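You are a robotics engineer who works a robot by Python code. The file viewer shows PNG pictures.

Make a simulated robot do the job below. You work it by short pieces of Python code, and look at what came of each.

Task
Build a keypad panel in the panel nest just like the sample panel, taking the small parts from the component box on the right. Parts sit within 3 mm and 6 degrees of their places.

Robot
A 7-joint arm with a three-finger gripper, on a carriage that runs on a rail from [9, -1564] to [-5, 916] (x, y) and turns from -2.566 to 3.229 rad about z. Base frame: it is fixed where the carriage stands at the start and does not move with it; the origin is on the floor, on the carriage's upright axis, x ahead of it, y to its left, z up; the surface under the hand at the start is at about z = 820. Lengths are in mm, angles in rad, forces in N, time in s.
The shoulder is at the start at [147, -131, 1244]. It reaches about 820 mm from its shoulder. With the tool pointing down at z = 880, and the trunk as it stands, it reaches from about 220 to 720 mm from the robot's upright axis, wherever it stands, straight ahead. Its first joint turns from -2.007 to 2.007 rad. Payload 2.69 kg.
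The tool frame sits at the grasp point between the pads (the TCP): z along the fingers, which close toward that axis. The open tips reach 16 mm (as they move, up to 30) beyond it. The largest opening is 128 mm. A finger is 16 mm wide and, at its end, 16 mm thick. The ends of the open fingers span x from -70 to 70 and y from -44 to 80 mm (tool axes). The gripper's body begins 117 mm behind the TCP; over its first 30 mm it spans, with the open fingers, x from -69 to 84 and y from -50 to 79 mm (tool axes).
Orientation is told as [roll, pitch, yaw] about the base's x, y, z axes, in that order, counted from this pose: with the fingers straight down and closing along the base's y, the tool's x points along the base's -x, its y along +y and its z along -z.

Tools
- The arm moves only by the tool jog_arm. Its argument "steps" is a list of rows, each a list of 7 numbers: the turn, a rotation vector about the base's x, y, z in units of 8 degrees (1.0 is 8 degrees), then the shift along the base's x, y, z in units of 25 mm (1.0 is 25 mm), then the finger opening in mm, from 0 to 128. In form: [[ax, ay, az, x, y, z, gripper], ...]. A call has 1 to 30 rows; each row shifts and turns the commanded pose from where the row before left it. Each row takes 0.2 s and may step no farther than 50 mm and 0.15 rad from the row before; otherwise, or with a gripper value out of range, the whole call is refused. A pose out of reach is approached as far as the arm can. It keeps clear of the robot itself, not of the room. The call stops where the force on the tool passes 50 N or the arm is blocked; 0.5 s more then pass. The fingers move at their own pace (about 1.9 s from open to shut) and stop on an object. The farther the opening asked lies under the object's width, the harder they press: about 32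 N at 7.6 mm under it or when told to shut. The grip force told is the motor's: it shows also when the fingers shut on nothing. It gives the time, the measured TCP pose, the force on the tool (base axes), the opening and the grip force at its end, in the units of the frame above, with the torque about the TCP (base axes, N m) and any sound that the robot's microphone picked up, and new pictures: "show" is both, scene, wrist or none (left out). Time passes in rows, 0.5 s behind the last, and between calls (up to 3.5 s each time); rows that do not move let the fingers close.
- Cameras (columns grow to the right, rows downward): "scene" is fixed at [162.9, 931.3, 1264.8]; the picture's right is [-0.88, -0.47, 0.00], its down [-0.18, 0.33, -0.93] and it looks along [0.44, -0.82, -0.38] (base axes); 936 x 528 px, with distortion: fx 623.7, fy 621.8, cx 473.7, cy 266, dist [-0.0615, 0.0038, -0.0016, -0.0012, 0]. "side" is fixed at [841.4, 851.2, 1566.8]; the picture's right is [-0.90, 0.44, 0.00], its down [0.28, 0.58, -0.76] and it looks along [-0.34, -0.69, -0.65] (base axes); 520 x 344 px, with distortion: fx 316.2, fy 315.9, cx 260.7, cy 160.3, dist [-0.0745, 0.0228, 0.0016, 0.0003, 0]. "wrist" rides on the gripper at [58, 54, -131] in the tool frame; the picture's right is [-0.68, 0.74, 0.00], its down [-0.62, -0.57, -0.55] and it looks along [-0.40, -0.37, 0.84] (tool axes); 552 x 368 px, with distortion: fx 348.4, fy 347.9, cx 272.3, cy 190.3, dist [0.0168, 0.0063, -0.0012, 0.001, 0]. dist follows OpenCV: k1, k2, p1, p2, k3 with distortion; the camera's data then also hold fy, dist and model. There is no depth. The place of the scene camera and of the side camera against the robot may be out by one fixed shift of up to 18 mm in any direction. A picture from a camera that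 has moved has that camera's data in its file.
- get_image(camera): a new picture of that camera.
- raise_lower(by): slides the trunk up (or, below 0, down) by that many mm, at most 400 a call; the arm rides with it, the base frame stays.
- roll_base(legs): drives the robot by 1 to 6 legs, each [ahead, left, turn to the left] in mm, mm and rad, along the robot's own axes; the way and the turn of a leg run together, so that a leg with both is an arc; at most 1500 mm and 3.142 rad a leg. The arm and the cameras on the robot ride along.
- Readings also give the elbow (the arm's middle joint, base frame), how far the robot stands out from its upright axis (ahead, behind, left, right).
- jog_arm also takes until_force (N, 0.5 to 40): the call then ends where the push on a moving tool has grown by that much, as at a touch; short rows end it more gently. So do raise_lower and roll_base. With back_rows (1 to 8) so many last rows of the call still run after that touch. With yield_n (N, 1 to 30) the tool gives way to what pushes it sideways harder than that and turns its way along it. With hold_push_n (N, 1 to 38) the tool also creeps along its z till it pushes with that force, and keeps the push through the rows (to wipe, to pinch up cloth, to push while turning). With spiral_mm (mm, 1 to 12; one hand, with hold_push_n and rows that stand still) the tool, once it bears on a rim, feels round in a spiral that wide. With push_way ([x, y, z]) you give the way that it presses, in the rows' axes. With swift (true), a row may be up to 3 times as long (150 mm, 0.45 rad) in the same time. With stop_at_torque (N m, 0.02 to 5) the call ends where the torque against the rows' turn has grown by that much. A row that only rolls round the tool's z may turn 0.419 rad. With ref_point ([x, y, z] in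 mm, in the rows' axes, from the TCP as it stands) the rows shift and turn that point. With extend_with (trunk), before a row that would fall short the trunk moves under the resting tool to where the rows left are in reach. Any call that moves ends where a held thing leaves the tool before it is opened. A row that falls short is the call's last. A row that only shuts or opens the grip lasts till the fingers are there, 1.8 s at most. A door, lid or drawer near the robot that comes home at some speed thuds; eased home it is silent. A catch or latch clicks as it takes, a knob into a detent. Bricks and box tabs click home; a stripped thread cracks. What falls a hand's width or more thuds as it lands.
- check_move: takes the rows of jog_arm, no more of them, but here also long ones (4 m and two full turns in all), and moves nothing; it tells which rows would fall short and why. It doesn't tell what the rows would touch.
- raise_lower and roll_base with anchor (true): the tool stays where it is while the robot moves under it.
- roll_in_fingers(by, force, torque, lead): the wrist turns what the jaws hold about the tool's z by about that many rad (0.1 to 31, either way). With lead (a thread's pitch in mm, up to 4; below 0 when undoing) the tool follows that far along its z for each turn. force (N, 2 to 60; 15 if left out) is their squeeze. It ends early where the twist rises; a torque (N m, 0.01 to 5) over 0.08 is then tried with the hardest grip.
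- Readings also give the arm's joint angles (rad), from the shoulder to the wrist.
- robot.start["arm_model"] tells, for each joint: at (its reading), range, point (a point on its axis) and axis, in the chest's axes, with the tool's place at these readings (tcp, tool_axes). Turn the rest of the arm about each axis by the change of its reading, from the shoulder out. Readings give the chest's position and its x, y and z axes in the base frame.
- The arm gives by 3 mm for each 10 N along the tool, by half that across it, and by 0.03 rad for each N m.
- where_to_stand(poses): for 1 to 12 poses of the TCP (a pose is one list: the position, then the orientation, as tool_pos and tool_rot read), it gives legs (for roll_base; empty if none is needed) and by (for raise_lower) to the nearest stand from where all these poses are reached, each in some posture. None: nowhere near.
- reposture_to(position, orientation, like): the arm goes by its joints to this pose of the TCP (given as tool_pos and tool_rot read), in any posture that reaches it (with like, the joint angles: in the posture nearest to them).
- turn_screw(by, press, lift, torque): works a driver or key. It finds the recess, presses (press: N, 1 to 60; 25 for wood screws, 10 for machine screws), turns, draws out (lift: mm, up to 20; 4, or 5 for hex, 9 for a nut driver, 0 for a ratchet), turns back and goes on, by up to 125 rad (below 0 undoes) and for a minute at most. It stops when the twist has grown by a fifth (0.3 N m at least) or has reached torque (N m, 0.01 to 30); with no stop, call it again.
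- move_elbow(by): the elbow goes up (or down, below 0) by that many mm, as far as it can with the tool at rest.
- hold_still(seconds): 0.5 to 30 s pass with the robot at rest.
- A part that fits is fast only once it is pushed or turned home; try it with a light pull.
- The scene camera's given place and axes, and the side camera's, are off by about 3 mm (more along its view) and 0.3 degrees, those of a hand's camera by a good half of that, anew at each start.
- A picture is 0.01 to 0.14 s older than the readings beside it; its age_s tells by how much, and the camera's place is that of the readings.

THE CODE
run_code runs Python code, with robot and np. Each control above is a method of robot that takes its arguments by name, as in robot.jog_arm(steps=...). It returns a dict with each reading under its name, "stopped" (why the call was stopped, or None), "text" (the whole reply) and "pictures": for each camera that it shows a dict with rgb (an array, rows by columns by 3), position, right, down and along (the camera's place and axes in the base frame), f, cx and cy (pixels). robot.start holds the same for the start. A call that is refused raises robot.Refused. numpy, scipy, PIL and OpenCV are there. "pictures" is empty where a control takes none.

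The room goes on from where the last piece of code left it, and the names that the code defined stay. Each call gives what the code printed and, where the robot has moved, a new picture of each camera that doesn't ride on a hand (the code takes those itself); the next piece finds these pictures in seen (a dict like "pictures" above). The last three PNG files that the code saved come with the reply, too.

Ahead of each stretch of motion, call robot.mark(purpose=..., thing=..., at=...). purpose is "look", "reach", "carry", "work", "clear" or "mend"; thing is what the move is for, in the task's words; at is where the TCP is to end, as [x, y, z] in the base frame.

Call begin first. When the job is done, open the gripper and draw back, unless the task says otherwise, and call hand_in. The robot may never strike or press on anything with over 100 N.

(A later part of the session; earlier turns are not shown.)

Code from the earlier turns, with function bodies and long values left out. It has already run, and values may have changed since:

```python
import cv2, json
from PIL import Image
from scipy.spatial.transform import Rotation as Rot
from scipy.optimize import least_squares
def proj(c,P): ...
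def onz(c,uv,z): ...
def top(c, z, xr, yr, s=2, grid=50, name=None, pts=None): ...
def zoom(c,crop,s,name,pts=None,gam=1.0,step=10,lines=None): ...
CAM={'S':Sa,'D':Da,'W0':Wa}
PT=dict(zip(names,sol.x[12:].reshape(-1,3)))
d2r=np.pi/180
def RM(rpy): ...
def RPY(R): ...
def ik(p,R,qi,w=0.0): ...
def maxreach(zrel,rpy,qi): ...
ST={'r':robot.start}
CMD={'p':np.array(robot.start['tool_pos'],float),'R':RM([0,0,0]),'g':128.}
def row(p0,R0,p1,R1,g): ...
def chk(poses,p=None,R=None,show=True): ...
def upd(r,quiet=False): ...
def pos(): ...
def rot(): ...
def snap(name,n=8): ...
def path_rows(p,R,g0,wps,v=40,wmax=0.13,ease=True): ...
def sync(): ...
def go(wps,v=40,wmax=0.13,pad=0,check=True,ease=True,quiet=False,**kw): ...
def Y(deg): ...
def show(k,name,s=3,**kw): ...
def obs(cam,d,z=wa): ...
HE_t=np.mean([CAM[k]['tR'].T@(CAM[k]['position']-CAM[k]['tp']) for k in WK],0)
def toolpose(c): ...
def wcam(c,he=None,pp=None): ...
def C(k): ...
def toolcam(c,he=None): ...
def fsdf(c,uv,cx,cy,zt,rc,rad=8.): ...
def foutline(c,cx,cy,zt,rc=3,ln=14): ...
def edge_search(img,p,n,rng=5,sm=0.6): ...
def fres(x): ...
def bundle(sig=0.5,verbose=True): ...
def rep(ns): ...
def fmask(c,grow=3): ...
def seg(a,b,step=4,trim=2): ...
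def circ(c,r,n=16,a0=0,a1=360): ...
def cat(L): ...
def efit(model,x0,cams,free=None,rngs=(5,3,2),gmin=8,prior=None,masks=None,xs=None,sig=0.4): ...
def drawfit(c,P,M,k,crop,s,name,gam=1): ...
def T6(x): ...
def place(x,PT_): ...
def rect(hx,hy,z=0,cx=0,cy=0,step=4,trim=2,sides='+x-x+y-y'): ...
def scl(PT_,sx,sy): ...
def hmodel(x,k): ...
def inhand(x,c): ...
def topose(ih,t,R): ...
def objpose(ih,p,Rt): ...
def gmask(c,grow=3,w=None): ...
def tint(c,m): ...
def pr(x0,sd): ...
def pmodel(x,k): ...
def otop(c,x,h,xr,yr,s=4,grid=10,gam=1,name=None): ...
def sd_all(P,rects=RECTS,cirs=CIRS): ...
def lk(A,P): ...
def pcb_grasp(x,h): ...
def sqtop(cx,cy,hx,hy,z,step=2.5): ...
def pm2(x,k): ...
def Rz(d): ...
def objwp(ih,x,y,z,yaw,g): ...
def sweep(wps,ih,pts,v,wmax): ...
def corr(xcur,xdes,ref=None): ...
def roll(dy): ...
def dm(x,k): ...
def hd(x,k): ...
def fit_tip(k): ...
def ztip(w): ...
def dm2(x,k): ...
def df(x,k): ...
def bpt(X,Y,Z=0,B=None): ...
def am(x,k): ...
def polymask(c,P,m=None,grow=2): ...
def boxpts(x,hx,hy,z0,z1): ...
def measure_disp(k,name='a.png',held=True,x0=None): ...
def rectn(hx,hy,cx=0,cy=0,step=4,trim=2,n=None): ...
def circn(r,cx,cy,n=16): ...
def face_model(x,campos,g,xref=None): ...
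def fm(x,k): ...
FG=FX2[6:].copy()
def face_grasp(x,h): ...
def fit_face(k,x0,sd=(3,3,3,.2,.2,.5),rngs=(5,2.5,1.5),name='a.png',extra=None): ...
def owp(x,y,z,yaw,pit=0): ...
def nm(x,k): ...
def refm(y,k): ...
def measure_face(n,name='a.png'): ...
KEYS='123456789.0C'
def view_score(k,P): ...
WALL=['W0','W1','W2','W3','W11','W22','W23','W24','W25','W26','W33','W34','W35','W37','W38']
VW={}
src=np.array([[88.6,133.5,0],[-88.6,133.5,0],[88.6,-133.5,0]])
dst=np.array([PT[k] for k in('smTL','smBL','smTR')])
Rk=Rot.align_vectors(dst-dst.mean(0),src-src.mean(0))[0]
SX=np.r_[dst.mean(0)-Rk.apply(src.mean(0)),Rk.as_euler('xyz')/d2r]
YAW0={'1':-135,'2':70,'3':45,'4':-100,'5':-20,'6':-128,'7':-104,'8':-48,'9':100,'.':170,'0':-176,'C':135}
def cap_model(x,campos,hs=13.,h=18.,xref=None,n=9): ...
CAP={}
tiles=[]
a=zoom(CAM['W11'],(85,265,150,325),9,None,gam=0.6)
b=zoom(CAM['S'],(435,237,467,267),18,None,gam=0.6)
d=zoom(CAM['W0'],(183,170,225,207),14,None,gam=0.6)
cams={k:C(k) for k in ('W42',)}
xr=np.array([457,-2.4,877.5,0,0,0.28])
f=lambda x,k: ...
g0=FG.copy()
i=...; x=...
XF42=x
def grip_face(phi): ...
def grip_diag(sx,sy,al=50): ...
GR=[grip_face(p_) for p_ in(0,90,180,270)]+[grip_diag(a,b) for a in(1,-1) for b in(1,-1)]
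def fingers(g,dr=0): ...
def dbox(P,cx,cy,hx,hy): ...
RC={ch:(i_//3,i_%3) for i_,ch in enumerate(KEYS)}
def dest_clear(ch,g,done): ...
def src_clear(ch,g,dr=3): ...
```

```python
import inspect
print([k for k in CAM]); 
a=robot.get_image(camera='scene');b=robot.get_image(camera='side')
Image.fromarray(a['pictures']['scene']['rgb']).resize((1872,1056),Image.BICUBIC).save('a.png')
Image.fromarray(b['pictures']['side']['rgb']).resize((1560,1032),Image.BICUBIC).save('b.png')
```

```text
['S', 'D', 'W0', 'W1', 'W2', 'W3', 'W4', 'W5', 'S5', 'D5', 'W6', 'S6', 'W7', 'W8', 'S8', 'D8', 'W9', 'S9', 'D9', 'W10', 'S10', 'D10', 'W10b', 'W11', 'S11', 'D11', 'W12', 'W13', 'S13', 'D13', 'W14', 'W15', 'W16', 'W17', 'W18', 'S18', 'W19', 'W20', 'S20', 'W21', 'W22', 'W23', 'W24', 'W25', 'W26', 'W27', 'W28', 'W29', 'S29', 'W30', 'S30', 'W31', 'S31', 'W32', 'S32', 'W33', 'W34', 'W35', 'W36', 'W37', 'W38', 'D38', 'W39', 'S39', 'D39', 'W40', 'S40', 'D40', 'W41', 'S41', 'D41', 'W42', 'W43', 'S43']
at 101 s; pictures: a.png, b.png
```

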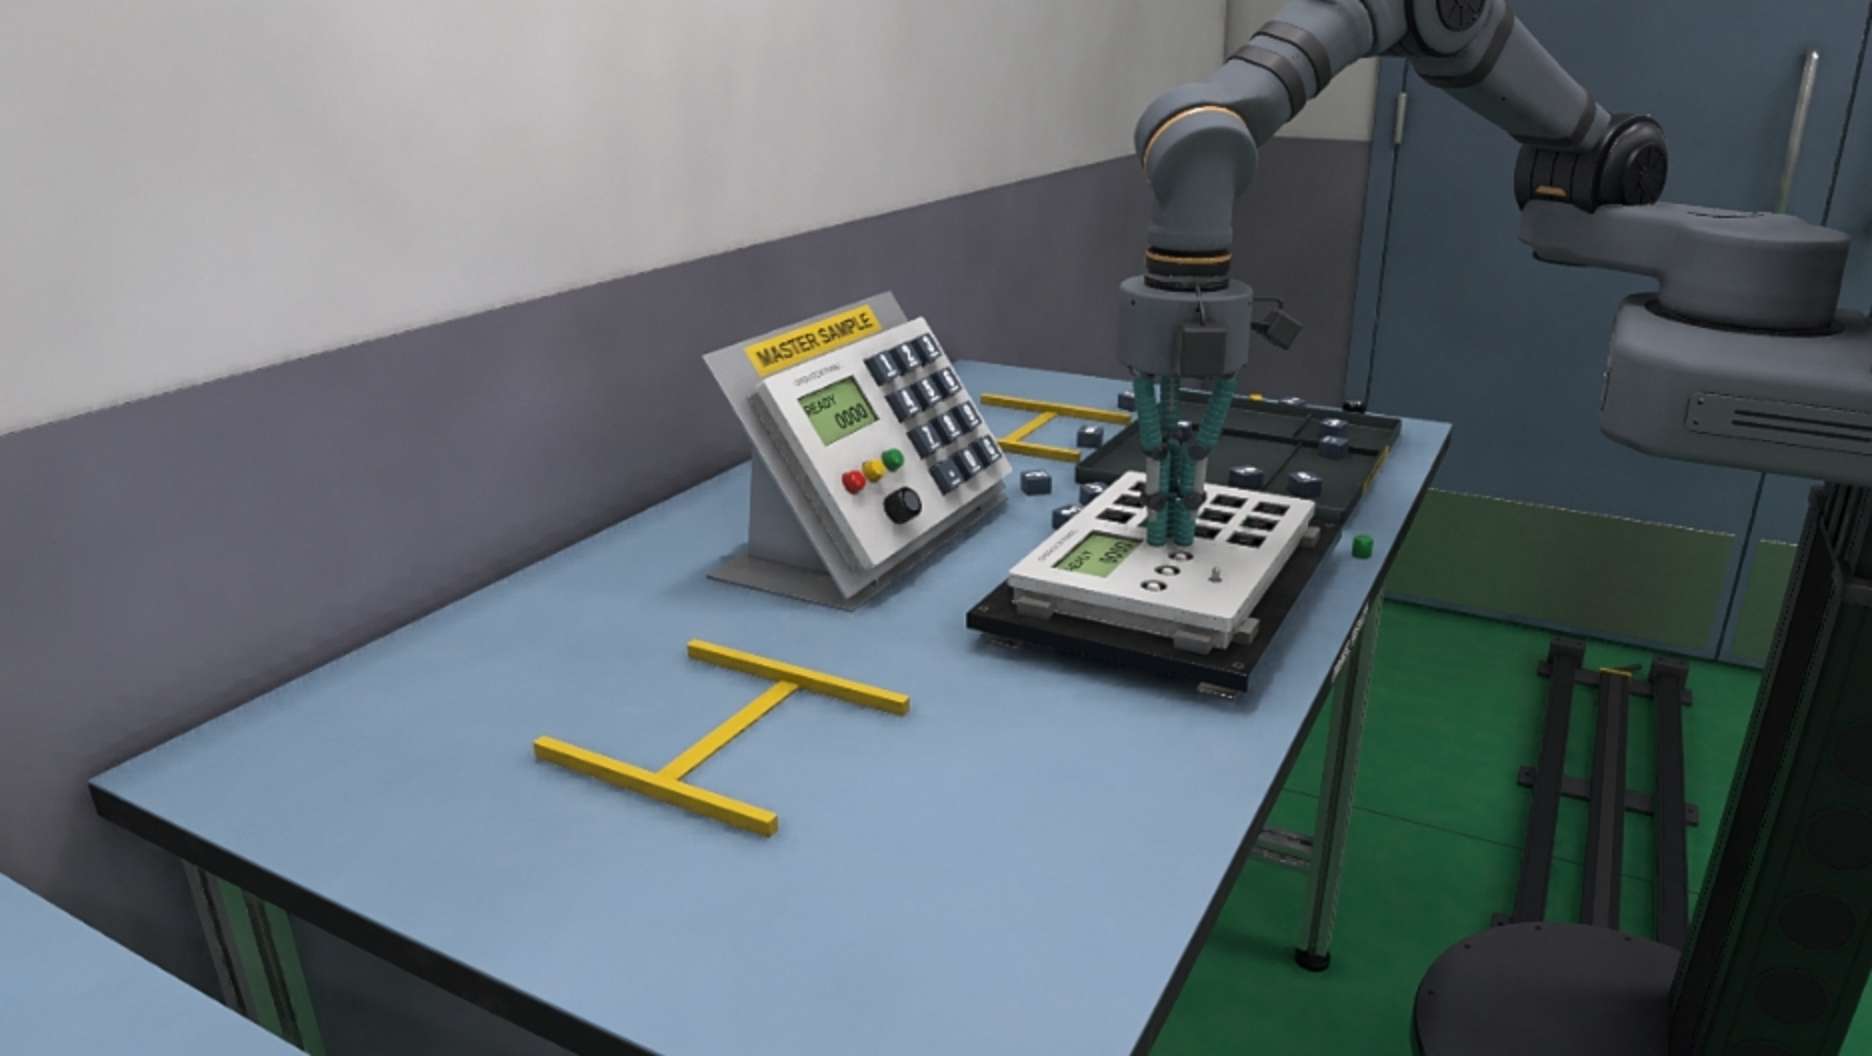

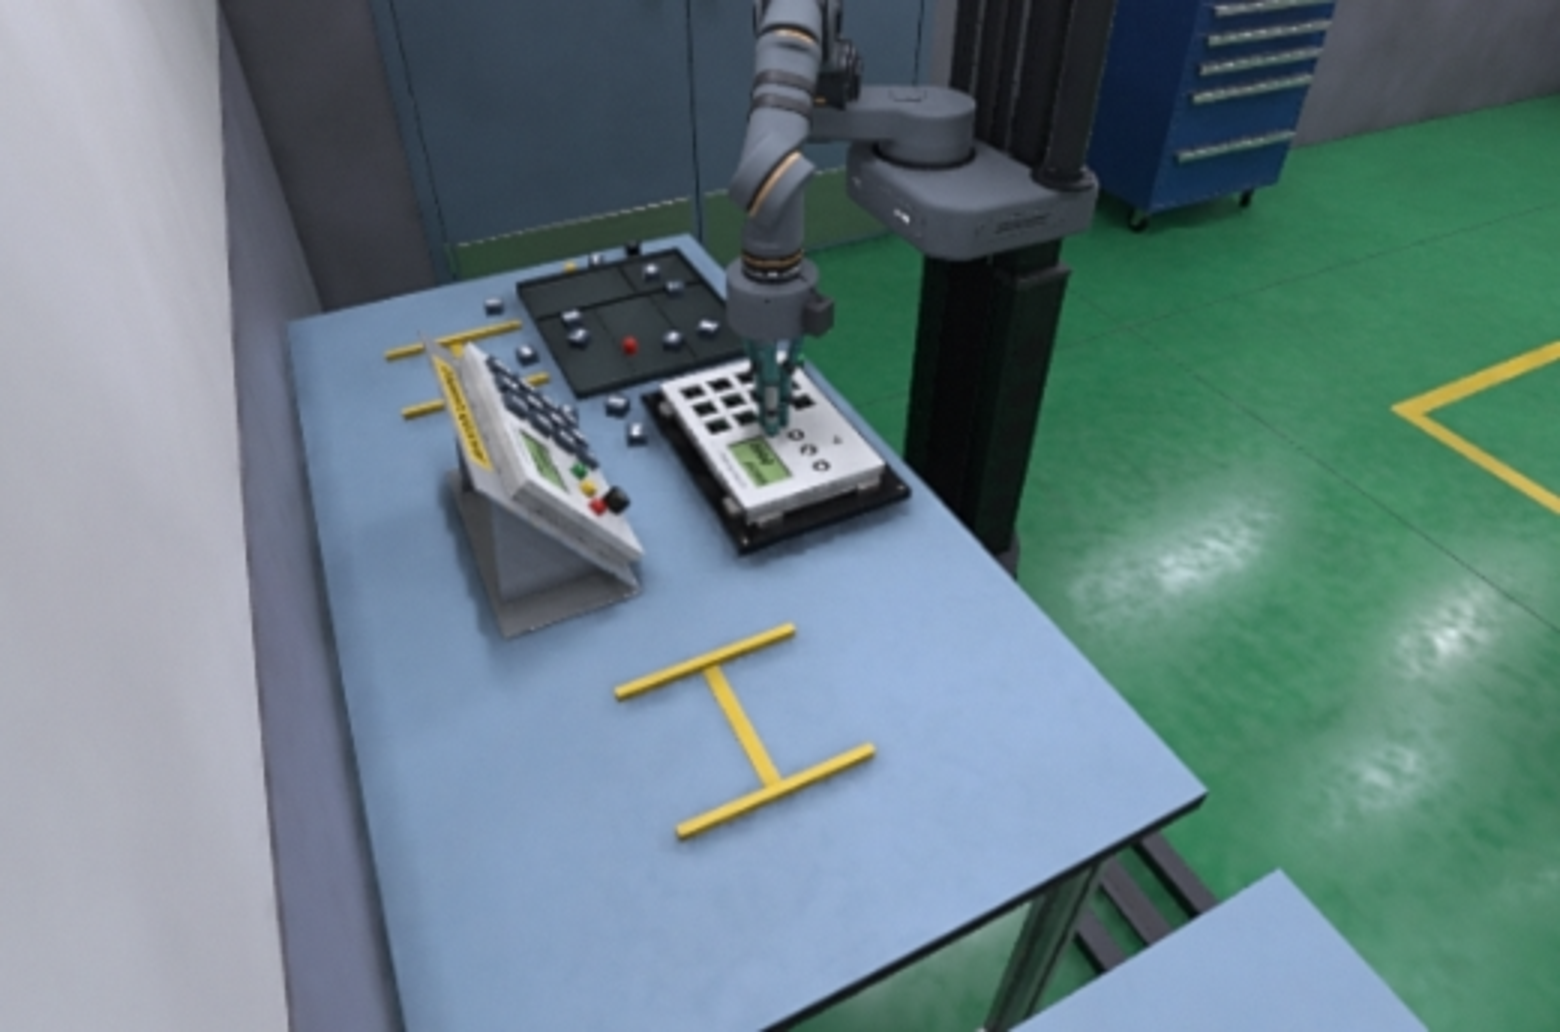

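```python
FG=XF42[6:].copy();FG[6]=0.3
XF=np.array([457.2,-2.7,876.6,0,0,0.27])
print(SX, {k:np.round(v,1) for k,v in PT.items()})
import itertools
def approach(x,g,obst,drmax=4.5,cap=3.0):
    """best TCP shift and radial pre-opening for grip g on a cap at x"""
    t,R=T6(x);best=None
    for dr in np.arange(2,drmax+.01,.5):
        F=fingers(g,dr)
        for dx in np.arange(-4,4.01,.5):
            for dy in np.arange(-4,4.01,.5):
                Fc=F+[dx,dy];m=min(dbox(Fc,0,0,13,13).min()-8,obst(Fc@R[:2,:2].T+t[:2]))
                s=min(m,cap)-0.1*np.hypot(dx,dy)+0.01*dr
                if best is None or s>best[0]: best=(s,m,dr,np.array([dx,dy]))
    return best[1:]
def obst(P):
    Q=(P-[457.2,-1.9])@Rz(0.3)[:2,:2];m=dbox(Q,0,0,110,160).min()-8
    B=(P-[494.5,-394.5])@Rz(0.3)[:2,:2];db_=dbox(B,0,0,144,168.8)
    return min(m,(np.abs(db_+1.5)-1.5).min()-8,np.hypot(*(P-PT['yel'][:2]).T).min()-17,np.hypot(*(P-PT['red'][:2]).T).min()-17)
AP={(ch,i):approach(CAP[ch],g,obst) for ch in CAP for i,g in enumerate(GR)}
for ch in CAP: print(ch,[(round(AP[ch,i][0],1),round(float(np.hypot(*AP[ch,i][2])),1)) for i in range(8)])
def yawopts(ch,g):
    out=[]
    for k in range(-6,7):
        yp=g['th']+120*k-90+0.27      # tool yaw at the panel
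        if not -125<=yp<=190: continue
        for m in(-1,0,1):
            d=CAP[ch][5]-0.27+360*m
            if abs(d)>200: continue
            ys=yp+d
            if -175<=ys<=130: out.append((ys,yp))
    return out
def camdir(yaw): 
    v=Y(yaw)@HE_t;return np.degrees(np.arctan2(v[1],v[0]))
print([(y,round(camdir(y))) for y in (0,90,-90)])
DC={}
def dcl(ch,i,done):
    nb=frozenset(o for o in done if max(abs(RC[o][0]-RC[ch][0]),abs(RC[o][1]-RC[ch][1]))<=1)
    if (ch,i,nb) not in DC: DC[ch,i,nb]=dest_clear(ch,GR[i],nb)
    return DC[ch,i,nb]
def plan(done0,yaw0,W=4000):
    beam={(frozenset(done0),round(yaw0)):(0,[],yaw0)}
    for step in range(12-len(done0)):
        nx={}
        for (done,_),(cost,seq,yl) in beam.items():
            for ch in CAP:
                if ch in done: continue
                for i,g in enumerate(GR):
                    dc=dcl(ch,i,done);sc=AP[ch,i][0];off=np.hypot(*AP[ch,i][2])
                    if dc<0.5 or sc<1.2: continue
                    if off>1.2 and dc<3: continue
                    for ys,yp in yawopts(ch,g):
                        cd=(camdir(ys)+180)%360-180
                        if ch in '3' and -40<cd<130: continue
                        if ch in '2C' and -50<cd<70: continue
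                        c_=cost+max(abs(ys-yl),50)/50+max(0,3-dc)*1.0+max(0,3-sc)*0.7+(abs(yp-ys)>181)*0.5
                        key=(done|{ch},round(yp))
                        if key not in nx or nx[key][0]>c_: nx[key]=(c_,seq+[(ch,i,round(ys,1),round(yp,1),round(dc,1),round(sc,1))],yp)
        beam=dict(sorted(nx.items(),key=lambda kv:kv[1][0])[:W])
    return min(beam.values(),key=lambda v:v[0])
import time;t0=time.time();P_=plan([],90,W=20000);print(time.time()-t0,P_[0])
for s in P_[1]: print(s,GR[s[1]]['kind'],round(camdir(s[2])),round(camdir(s[3])))
```

```text
[714.56   0.08 929.92  -0.72 -55.12   0.92] {'h+-': array([530.1, 299.6, 842.5]), 'h--': array([361.4, 286.8, 842.6]), 'h++': array([509.9, 558.7, 843. ]), 'h++b': array([509.7, 559.1, 820.1]), 'pBR': array([877.8, 318. , 828.7]), 'pTR': array([793.5, 449.3, 820.6]), 'pBL': array([670.2, 185.5, 837.8]), 'pTL': array([586.5, 315.9, 829.4]), 'st32': array([844.2, 324.7, 847.2]), 'st31': array([810.5, 302.7, 848.8]), 'st30': array([777.2, 281.3, 850.5]), 'st22': array([824.1, 355.9, 845.2]), 'st21': array([790.4, 335.4, 847.9]), 'st20': array([756.7, 312.4, 849.3]), 'st12': array([803.3, 387.3, 843.4]), 'st11': array([769.9, 366.1, 845. ]), 'st10': array([736.2, 343.7, 846.3]), 'st02': array([783.5, 419.3, 840.6]), 'st01': array([749.5, 397.9, 842.1]), 'st00': array([715.6, 376.3, 844. ]), 'wb1': array([744. , 287.2, 842.8]), 'wb2': array([732.4, 279.8, 842.5]), 'wb3': array([712.7, 310.1, 840.1]), 'wb4': array([724.6, 318.2, 839.9]), 'r1a': array([555.6, 428.6, 830.3]), 'r1b': array([744.6, 430.8, 830.2]), 'r2a': array([555.8, 268.2, 830.3]), 'tab': array([ 311.8, -641.3,  819.3]), 'd1': array([ 509.5, -485.2,  836.9]), 'd2': array([ 596.6, -484.5,  836.8]), 'd3': array([ 597.6, -529.8,  837.2]), 'd4': array([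 509.3, -529.6,  838.2]), 'knob': array([ 426.1, -609.6,  838.5]), 'yel': array([ 542. , -582.9,  837. ]), 'k4': array([ 428.6, -501.9,  843. ]), 'k.': array([ 414.5, -435.5,  840.1]), 'k0': array([ 587.8, -416.7,  842.3]), 'k1': array([ 592.1, -356.7,  842.7]), 'k9': array([ 672.5, -355.3,  838.1]), 'k5': array([ 682.9, -518.8,  837.6]), 'k7': array([ 497.1, -585. ,  837.9]), 'r3a': array([ 659.9, -449.9,  831.9]), 'r3b': array([ 859.9, -450. ,  830. ]), 'r4a': array([ 659.5, -291. ,  830.6]), 'n++': array([565.9, 158.4, 847.6]), 'n-+': array([346.9, 157.4, 849.4]), 'smTL': array([ 763.9,  132.9, 1000.9]), 'smBL': array([664. , 132. , 857.5]), 'smTR': array([ 765.7, -130.4, 1003.1]), 'stTL': array([ 814.7,  147.7, 1018.8]), 'stTR': array([ 814.6, -151.5, 1020. ]), 'stb1': array([824.4, 153.2, 821.7]), 'stb2': array([677.1, 149.1, 820.9]), 'fTL': array([ 706.2, -367.6,  842.1]), 'fBL': array([ 872.6, -424.7,  831.9]), 'tabfar': array([ 991.9, -639.2,  818. ]), 's--': array([ 358.1, -152.7,  849.6]), 's+-': array([ 558. , -151.7,  849.8]), 'n--': array([ 347.3, -158.9,  855.3]), 'k8': array([ 413.7, -298.1,  841.7]), 'k6': array([ 472.7, -290.9,  841.7]), 'kC': array([ 595.1, -179. ,  836.3]), 'k3': array([ 664.3, -186.5,  836.8]), 'k2': array([ 591.7, -108. ,  837.9]), 'red': array([ 532.4, -306.6,  840. ]), 'grn': array([ 329.8, -168.6,  837.1]), 's-+': array([356. , 147.7, 849.9]), 's++': array([556.6, 148.7, 849.5]), 'H+-': array([535.6, 349.9, 840.1]), 'H++': array([515. , 611. , 840.7]), 'pin+-': array([519.5, 365.5, 836.6]), 'H--': array([364. , 340.1, 846.7]), 'tab2': array([304.7, 597. , 818.1]), 'sk1': array([629.5, 263.3, 833.9]), 'sk2': array([714.9, 318.1, 830.2]), 'sk3': array([682.9, 369.3, 826.8]), 'L0': array([654.8, 245. , 849. ]), 'L1': array([681.9, 262.3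, 848. ]), 'L2': array([708.9, 279.7, 846.8]), 'shaft': array([702.9, 231.2, 861.8]), 'hoTL': array([595.6, 314.2, 829.8]), 'hoBL': array([673.4, 194.4, 837.5]), 'N++': array([540.8, 128.2, 872.1]), 'N+-': array([ 541.7, -131.4,  873.6]), 'pinA': array([ 528.3, -118.2,  865.4]), 'bx++': array([ 637.3, -225.1,  838.1]), 'bx+-': array([ 638.9, -560.7,  838.5]), 'fL0': array([ 817.9, -375.4,  834.9]), 'fL1': array([ 827.9, -345.6,  835.2]), 'fL2': array([ 838.2, -315. ,  835. ]), 'fK': array([ 864.1, -357.9,  833. ]), 'fw1': array([ 740.4, -353. ,  840.4]), 'fw2': array([ 779.1, -272.7,  832.2]), 'fw3': array([ 803.5, -283.1,  840.8]), 'fw4': array([ 781.3, -367.5,  837.6])}
1 [(np.float64(4.3), 0.0), (np.float64(4.4), 0.0), (np.float64(4.4), 0.0), (np.float64(4.3), 0.0), (np.float64(4.3), 0.0), (np.float64(4.3), 0.0), (np.float64(3.1), 0.0), (np.float64(4.3), 0.0)]
2 [(np.float64(-5.2), 5.7), (np.float64(-1.0), 5.0), (np.float64(2.5), 3.2), (np.float64(-1.7), 5.0), (np.float64(3.2), 3.2), (np.float64(0.8), 4.2), (np.float64(-4.7), 5.7), (np.float64(-3.4), 5.7)]
3 [(np.float64(4.4), 0.0), (np.float64(4.4), 0.0), (np.float64(4.4), 0.0), (np.float64(4.4), 0.0), (np.float64(4.3), 0.0), (np.float64(4.3), 0.0), (np.float64(4.3), 0.0), (np.float64(4.3), 0.0)]
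4 [(np.float64(4.4), 0.0), (np.float64(4.4), 0.0), (np.float64(4.4), 0.0), (np.float64(4.4), 0.0), (np.float64(4.3), 0.0), (np.float64(4.3), 0.0), (np.float64(4.3), 0.0), (np.float64(4.3), 0.0)]
5 [(np.float64(4.4), 0.0), (np.float64(4.4), 0.0), (np.float64(4.4), 0.0), (np.float64(4.4), 0.0), (np.float64(4.3), 0.0), (np.float64(4.3), 0.0), (np.float64(4.3), 0.0), (np.float64(4.3), 0.0)]
6 [(np.float64(4.4), 0.0), (np.float64(3.0), 1.4), (np.float64(2.2), 4.0), (np.float64(4.4), 0.0), (np.float64(3.1), 2.5), (np.float64(2.3), 3.2), (np.float64(4.3), 0.0), (np.float64(3.3), 0.0)]
7 [(np.float64(-2.6), 5.7), (np.float64(0.4), 5.7), (np.float64(-3.1), 5.7), (np.float64(0.0), 4.7), (np.float64(-2.0), 5.3), (np.float64(-1.3), 5.7), (np.float64(1.8), 4.1), (np.float64(-1.6), 5.7)]
8 [(np.float64(4.4), 0.0), (np.float64(4.4), 0.0), (np.float64(4.4), 0.0), (np.float64(4.4), 0.0), (np.float64(4.3), 0.0), (np.float64(4.3), 0.0), (np.float64(4.3), 0.0), (np.float64(4.3), 0.0)]
9 [(np.float64(4.4), 0.0), (np.float64(4.4), 0.0), (np.float64(4.4), 0.0), (np.float64(4.4), 0.0), (np.float64(4.3), 0.0), (np.float64(4.3), 0.0), (np.float64(4.3), 0.0), (np.float64(4.3), 0.0)]
. [(np.float64(4.4), 0.0), (np.float64(4.4), 0.0), (np.float64(4.4), 0.0), (np.float64(4.4), 0.0), (np.float64(4.3), 0.0), (np.float64(4.3), 0.0), (np.float64(4.3), 0.0), (np.float64(4.3), 0.0)]
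0 [(np.float64(4.4), 0.0), (np.float64(4.4), 0.0), (np.float64(4.4), 0.0), (np.float64(4.4), 0.0), (np.float64(4.3), 0.0), (np.float64(4.3), 0.0), (np.float64(4.3), 0.0), (np.float64(4.3), 0.0)]
C [(np.float64(2.9), 2.5), (np.float64(4.4), 0.0), (np.float64(4.4), 0.0), (np.float64(4.2), 0.0), (np.float64(4.3), 0.0), (np.float64(4.3), 0.0), (np.float64(1.4), 3.9), (np.float64(4.3), 0.0)]
[(0, 138), (90, -132), (-90, 48)]
85.7008318901062 29.444450445070245
('7', 6, np.float64(58.0), np.float64(162.6), 9, np.float64(1.8)) diag-1+1 -164 -59
('.', 4, np.float64(126.7), np.float64(-42.1), np.float64(1.2), np.float64(4.3)) diag+1+1 -95 96
('4', 0, np.float64(-70.0), 30.3, np.float64(4.7), np.float64(4.4)) face0 68 168
('2', 4, np.float64(27.1), np.float64(-42.1), 9, np.float64(3.2)) diag+1+1 165 96
('5', 4, np.float64(-62.2), np.float64(-42.1), np.float64(1.1), np.float64(4.3)) diag+1+1 76 96
('8', 4, np.float64(-91.2), np.float64(-42.1), np.float64(0.8), np.float64(4.3)) diag+1+1 47 96
('9', 3, np.float64(-65.4), 60.3, np.float64(3.6), np.float64(4.4)) face270 73 -162
('6', 6, np.float64(22.0), np.float64(-77.4), np.float64(0.8), np.float64(4.3)) diag-1+1 160 61
('0', 4, np.float64(-98.2), np.float64(77.9), np.float64(0.8), np.float64(4.3)) diag+1+1 40 -144
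('3', 6, np.float64(86.2), np.float64(42.6), np.float64(0.8), np.float64(4.3)) diag-1+1 -136 -179
('1', 7, np.float64(2.9), np.float64(137.9), np.float64(0.8), np.float64(4.3)) diag-1-1 141 -84
('C', 4, np.float64(93.3), np.float64(-42.1), np.float64(0.8), np.float64(4.3)) diag+1+1 -129 96
at 101 s; pictures: none, as the robot has not moved
```

```python
ZT={ch:(842. if 350<CAP[ch][0]<638 and -563<CAP[ch][1]<-225 else 837.) for ch in CAP};print(ZT)
def pickpose(x,gi,ys,off,dr):
    g=GR[gi];t,R=T6(x);p=t[:2]+R[:2,:2]@(g['c']+off)
    yaw=g['th']-90+x[5];yaw+=120*round((ys-yaw)/120)
    return p,yaw,2*(g['r']+dr-8)
def reach(ch,gi,ys,zup=940,hov=22,first=None):
    m,dr,off=AP[ch,gi];p,yaw,w=pickpose(CAP[ch],gi,ys,off,dr);zh=ZT[ch]+30.2+hov
    ST['cur']=dict(ch=ch,gi=gi,ys=yaw,w=w,off=off,dr=dr)
    return p,yaw,w,zh
p,yaw,w,zh=reach('2',4,27.1);print(p,yaw,w,zh,AP['2',4])
robot.mark(purpose='reach',thing='keycap 2',at=[p[0],p[1],861])
go([([459,12,920],None,None),([490,-15,932],Y(75),w),([p[0]-12,p[1]+10,925],Y(yaw),w),([p[0],p[1],zh],Y(yaw),w)],v=35,wmax=0.14)
snap('W44');show('W44','a.png',3)
def fit_cap(k,x0,sd=(3,3,1,.01,.01,5),rngs=(7,3,1.5),name='b.png',gmin=6,verbose=True):
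    c=C(k);x0=np.array(x0,float);f=lambda x,kk:cap_model(x,c['position'],xref=x0)
    x,i=efit(f,x0,{k:c},rngs=rngs,masks={k:gmask(c,2)},gmin=gmin,prior=pr(x0,sd))
    if verbose: print('cap',x,'sd',i['sd'],'med',round(i['med'],2),'n',i['n'])
    if name:
        u=proj(c,x[:3]-[0,0,6]);drawfit(c,f(x,k)[0],i['M'],k,(int(u[0]-70),int(u[1]-60),int(u[0]+70),int(u[1]+60)),7,name,gam=0.7)
    return x
x0=CAP['2'].copy();x0[2]=837;XC=fit_cap('W44',x0)
```

```text
{'1': 842.0, '2': 837.0, '3': 837.0, '4': 842.0, '5': 837.0, '6': 837.0, '7': 837.0, '8': 842.0, '9': 842.0, '.': 842.0, '0': 842.0, 'C': 837.0}
[ 594.55 -105.3 ] 27.092893426703704 40.4324463996843 889.2 (np.float64(3.2164888793808437), np.float64(4.5), array([ 1., -3.]))
t 103.5 pos [597.1, -106.9, 890.8] rpy [ 0.17  0.11 27.56] F [0.0, 0.4, -0.2] T [0.02, -0.02, 0.01] w 40.9 gf 0.1 stop None
   > joints allow a turn about the tool's z of: [3.316, -2.793]
    err [ 2.55 -1.6   1.6 ] [0.1  0.18 0.47] q [0.531, -1.126, 1.054, 1.077, -0.323, 1.189, -0.213] chest z 1152.2
cap [ 592.51 -107.19  837.72   -0.     -0.     69.1 ] sd [0.31 0.12 0.85 0.01 0.01 0.46] med 0.19 n 37
at 103 s; pictures: scene, side, a.png, b.png
```

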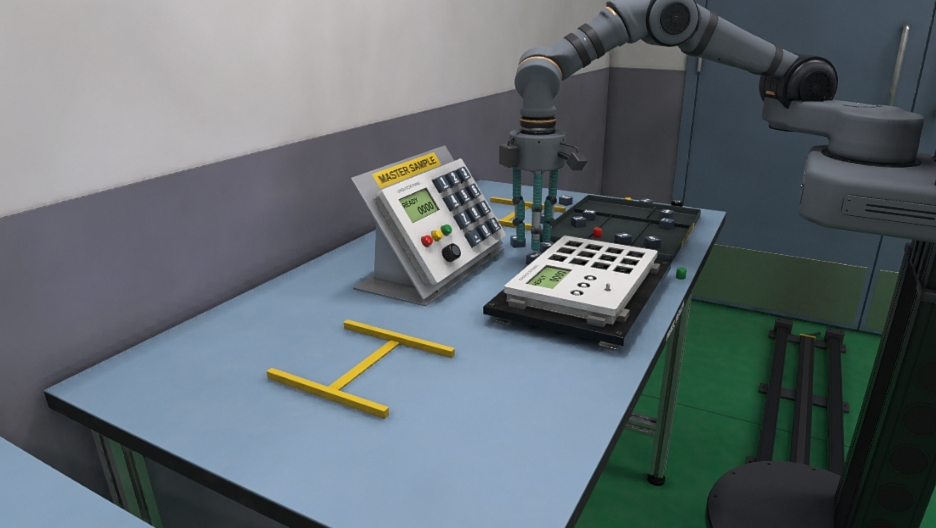

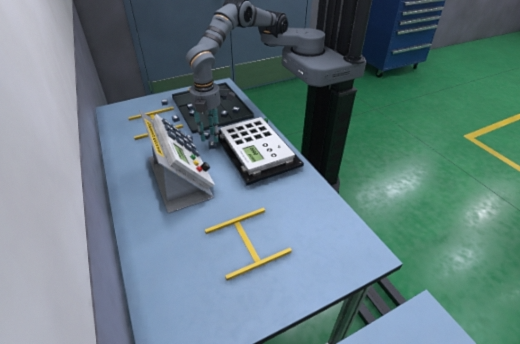

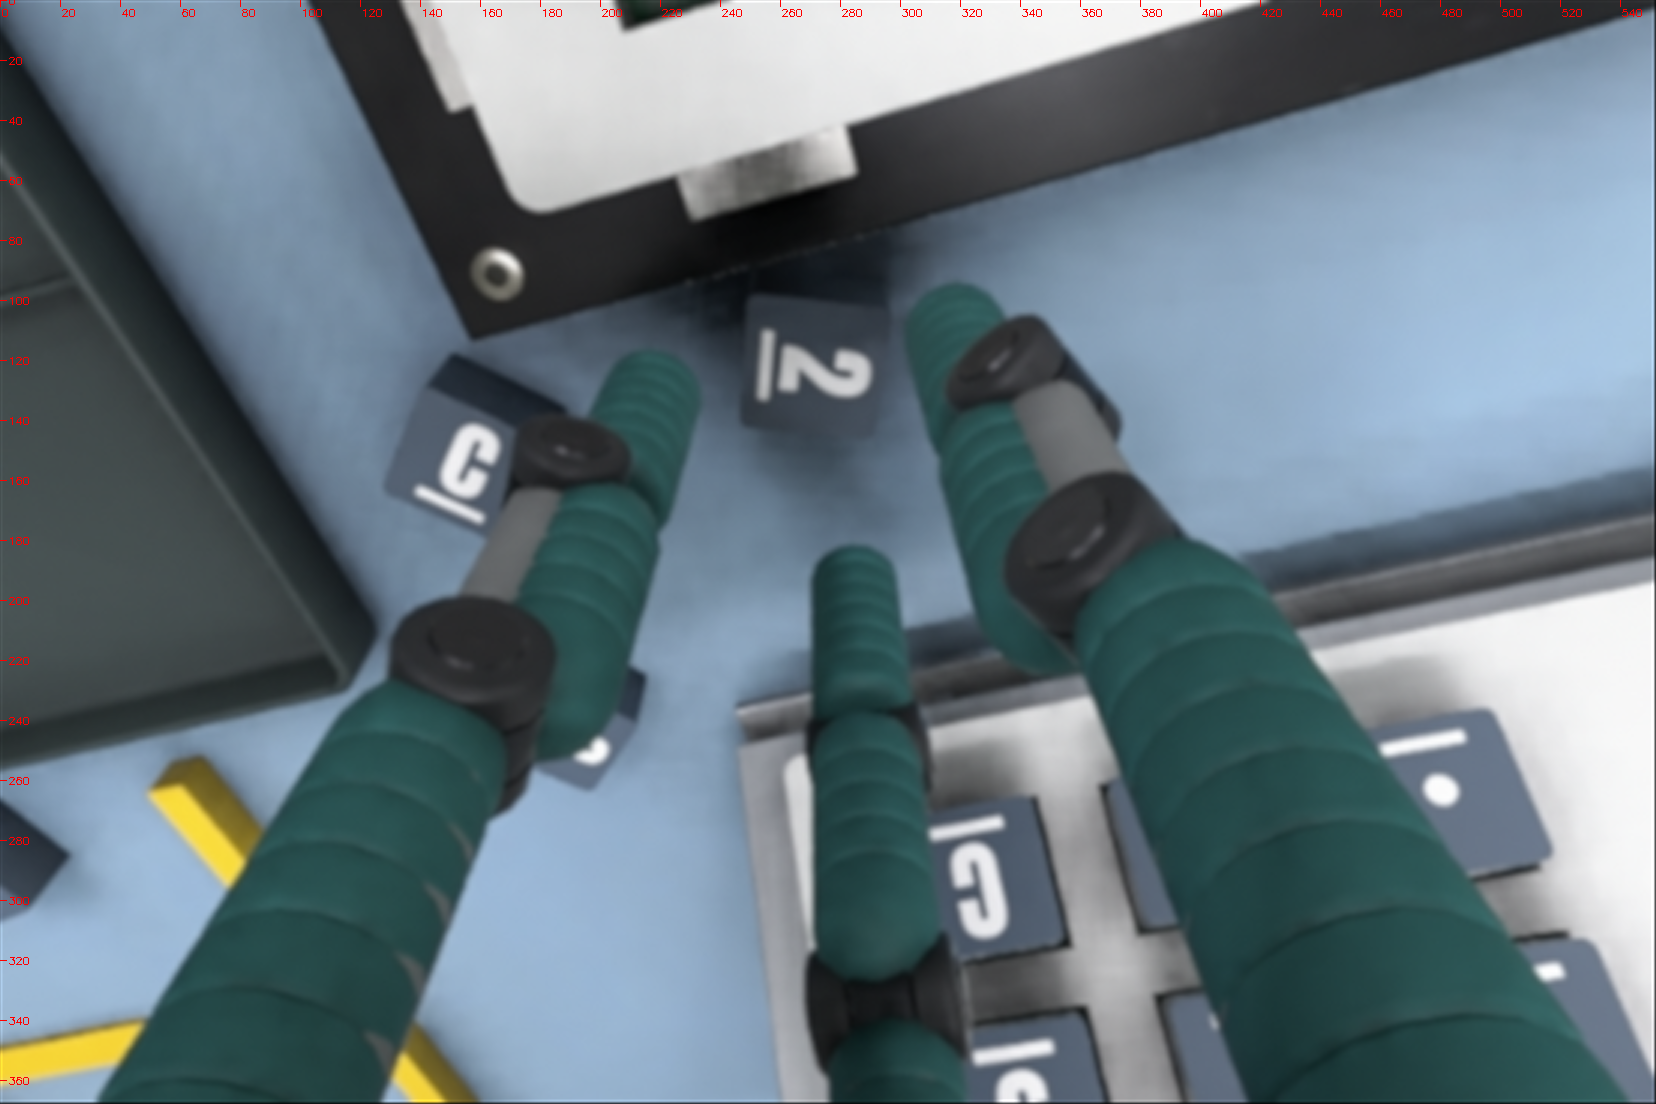

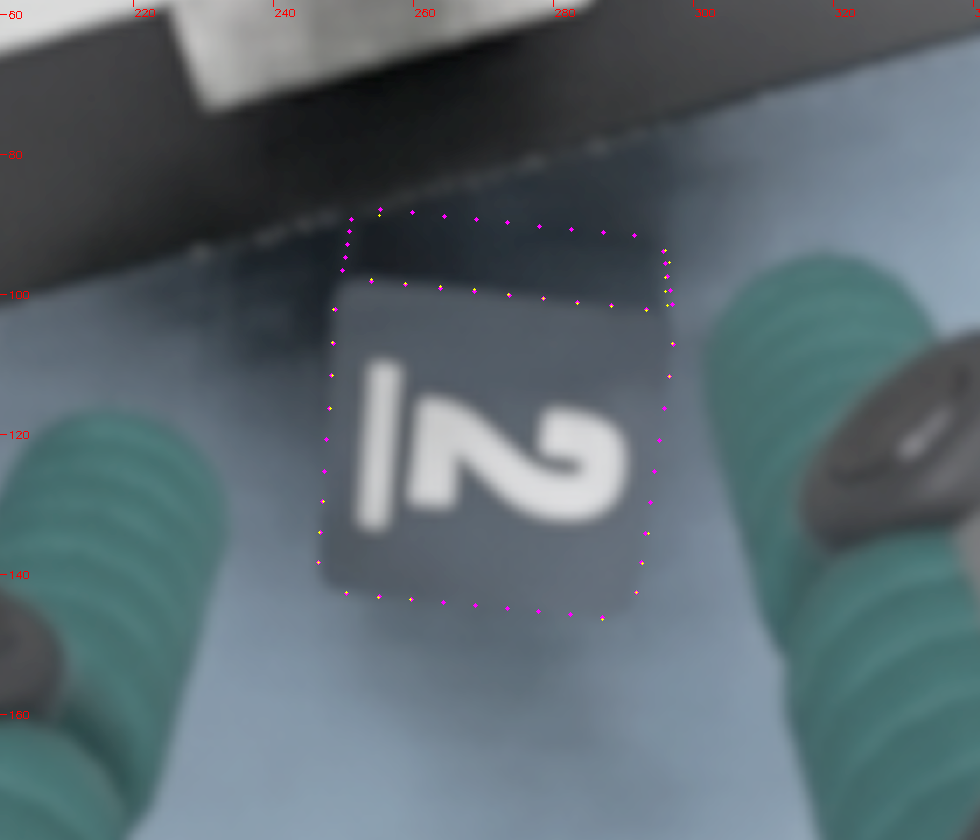

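```python
c=C('W44');print(c['P'],pos())
print('edge',onz(c,np.array([[157,113],[230,94],[330,71],[500,22]]),849))
for z in (860,865,870): print(z,onz(c,np.array([[231,73.5],[285.5,58]]),z))
XC=fit_cap('W44',XC,gmin=3.5,rngs=(2,1.5),name=None,sd=(3,3,.6,.01,.01,5))
cu=ST['cur'];p,yaw,w=pickpose(XC,4,cu['ys'],cu['off'],cu['dr']);print(p,yaw,w)
a=(yaw+90+np.array([0,120,240]))*d2r;e=np.c_[np.cos(a),np.sin(a)]
print(p+e*(w/2+8),p+e*(w/2+15))
```

```text
[ 596.19 -106.99  890.62] [ 597.1 -106.9  890.8]
edge [[ 567.92 -160.65  849.  ]
 [ 568.16 -121.66  849.  ]
 [ 570.    -72.16  849.  ]
 [ 569.04    3.08  849.  ]]
860 [[ 556.46 -116.07  860.  ]
 [ 556.33  -90.99  860.  ]]
865 [[ 555.35 -115.19  865.  ]
 [ 555.22  -90.89  865.  ]]
870 [[ 554.24 -114.3   870.  ]
 [ 554.12  -90.79  870.  ]]
cap [ 592.37 -107.14  838.14   -0.     -0.     69.31] sd [0.27 0.11 0.7  0.01 0.01 0.46] med 0.25 n 45
[ 594.8  -104.67] 26.970082306198698 40.4324463996843
[[ 582.    -79.53]
 [ 579.42 -128.33]
 [ 622.98 -106.17]] [[ 578.83  -73.29]
 [ 575.61 -134.2 ]
 [ 629.97 -106.54]]
at 103 s; pictures: none, as the robot has not moved
```

```python
def rel(c,p,R):
    """commanded pose that brings the tool from its pose in picture c to (p,R)"""
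    return CMD['p']+(np.asarray(p,float)-c['P']),R@c['R'].T@CMD['R']
def grip_at(k,p,yaw,z,wshut,name):
    c=C(k);pt,Rt=rel(c,[p[0],p[1],z],Y(yaw))
    robot.mark(purpose='reach',thing=name,at=[float(p[0]),float(p[1]),float(z)])
    up=max(0,(CMD['p'][2]-pt[2])*0.6)
    r=go([(pt+[0,0,up],Rt,None),(pt,Rt,None)],v=12,until_force=8)
    if r['stopped']: return r
    r=upd(robot.jog_arm(steps=[[0,0,0,0,0,0,wshut]]*2));CMD['g']=wshut
    return r
r=grip_at('W44',p,yaw,837.3-6.5+30.2,20,'keycap 2')
snap('W45');c=C('W45');print(c['P'],c['w'])
x0=XC.copy();x0[:2]=c['P'][:2]-Rz(XC[5])[:2,:2]@GR[4]['c'];x0[2]=837.3
XG=fit_cap('W45',x0,gmin=4);IH=inhand(XG,c);print(IH[0])
```

```text
t 105.2 pos [595.3, -104.4, 860.0] rpy [ 0.11  0.06 26.93] F [0.1, -0.6, 0.5] T [-0.01, 0.02, 0.03] w 40.9 gf 0.1 stop None
   > joints allow a turn about the tool's z of: [3.142, -2.793]
    err [ 2.14 -1.42  0.42] [0.14 0.28 0.4 ] q [0.531, -1.133, 1.1, 1.072, -0.307, 1.14, -0.18] chest z 1144.5
t 106.4 pos [594.7, -102.9, 862.5] rpy [-0.29  0.   26.99] F [0.4, 0.5, 0.0] T [-0.02, -0.06, 0.02] w 32.4 gf 31.7 stop None
   > mean force: [-0.03, -0.02, -0.11]
   > joints allow a turn about the tool's z of: [3.142, -2.793]
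[ 594.52 -103.32  862.52] 32.4
cap [ 593.12 -106.22  837.26   -0.     -0.     67.34] sd [0.32 0.13 0.7  0.01 0.01 0.61] med 0.13 n 30
[ 2.53 -1.81 25.27]
at 106 s; pictures: scene, side, b.png
```

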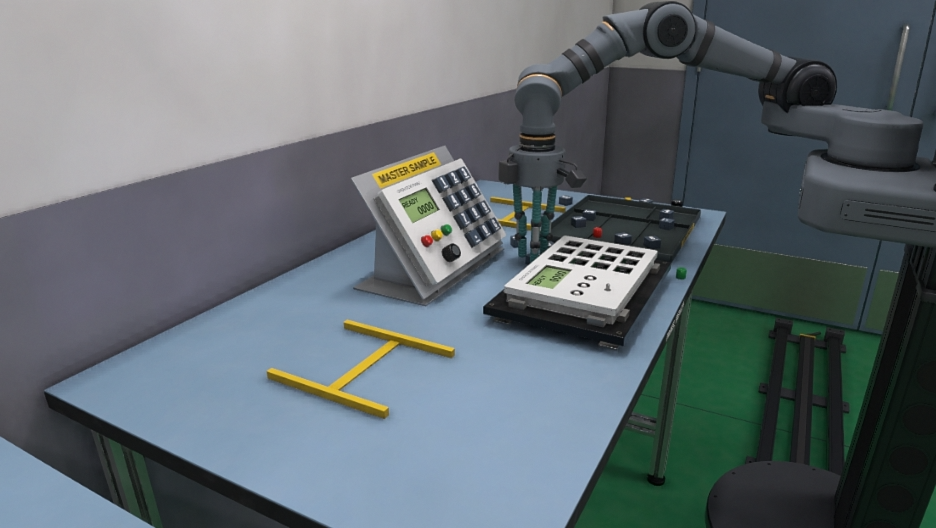

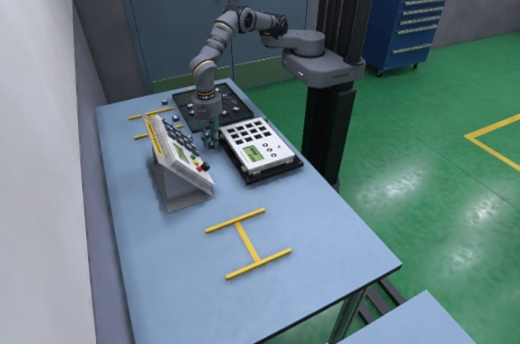

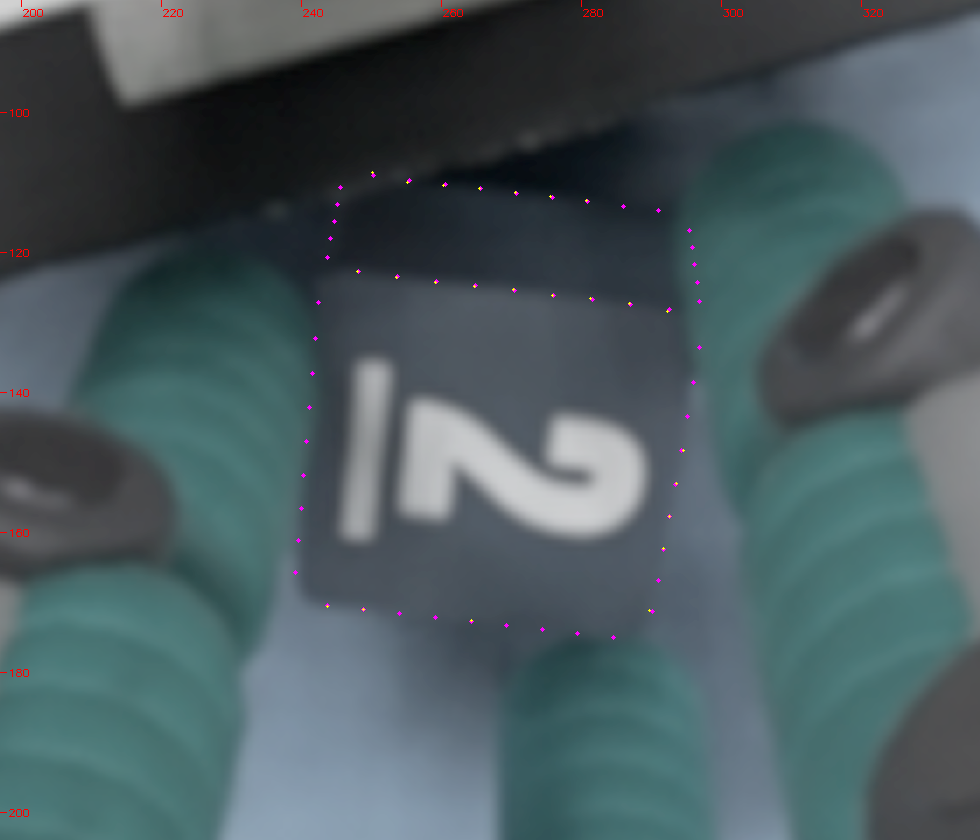

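```python
def hole(ch,xf=None,z=886.6):
    xf=XF if xf is None else xf;t,R=T6(xf);r_,c_=RC[ch]
    p=t+R@[57-38*r_,-17.4-40*c_,0];return np.r_[p[:2],z,0,0,xf[5]]
def yawof(R): return RPY(R)[2]/d2r if abs(RPY(R)[2])<3.2 else RPY(R)[2]
print(RPY(CMD['R']))
def Yaw(R):
    v=R@np.array([0,1.,0]);return np.degrees(np.arctan2(v[1],v[0]))-90
def unwrap(a,ref): return a+360*round((ref-a)/360)
sync()
h=hole('2',z=902.5);t,R=T6(h);pt,Rt=topose(IH,t,R);yp=unwrap(Yaw(Rt),-42);print(pt,yp)
p0=CMD['p'].copy();y0=unwrap(Yaw(CMD['R']),27)
robot.mark(purpose='carry',thing='keycap 2',at=[pt[0],pt[1],pt[2]-16])
go([(p0+[0,0,35],None,None),([p0[0]-12,p0[1]+7,932],Y(y0+(yp-y0)*.25),None),([pt[0]+10,pt[1]-6,938],Y(yp),None),(pt,Y(yp),None)],v=35,wmax=0.14)
snap('W46');show('W46','a.png',3)
def capmask(c,x,grow=4):
    t,R=T6(x);P=np.array([[a*13,b*13,z] for a in(-1,1) for b in(-1,1) for z in(0,-18)])@R.T+t
    m=np.zeros(c['rgb'].shape[:2],np.uint8);u=proj(c,P)
    if np.isfinite(u).all(): cv2.fillConvexPoly(m,cv2.convexHull(np.clip(u,-3000,3000).round().astype(np.int32)),1)
    return cv2.dilate(m,np.ones((2*grow+1,)*2,np.uint8))>0
c=C('W46');XG=fit_cap('W46',objpose(IH,c['P'],c['R']),gmin=5,rngs=(4,2,1.5),sd=(2,2,.6,1,1,3));print(inhand(XG,c)[0])
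xf=fit_face('W46',XF,name='c.png',extra=capmask(c,XG))
```

```text
[-0.   -0.    0.46]
[517.68 -59.99 927.76] -40.072458660507415
t 109.2 pos [514.0, -59.9, 926.0] rpy [  0.06  -0.29 -40.05] F [0.2, 0.0, 0.5] T [-0.01, 0.0, 0.0] w 32.4 gf 31.9 stop None
   > joints allow a turn about the tool's z of: [1.92, -4.189]
    err [-3.68  0.09 -1.76] [-0.14 -0.26  0.02] q [0.613, -1.405, 0.888, 1.237, -0.332, 1.19, 1.169] chest z 1145.0
cap [511.61 -59.74 902.55   1.29  -0.68  -0.18] sd [0.14 0.34 0.83 0.45 0.83 0.64] med 0.16 n 37
[ 2.68 -1.43 23.88]
face [457.24  -1.92 876.73   0.11   0.01   0.22] [0.04 0.04 0.12 0.08 0.08 0.03] 0.1495913166000451 253
at 109 s; pictures: scene, side, a.png, b.png, c.png
```

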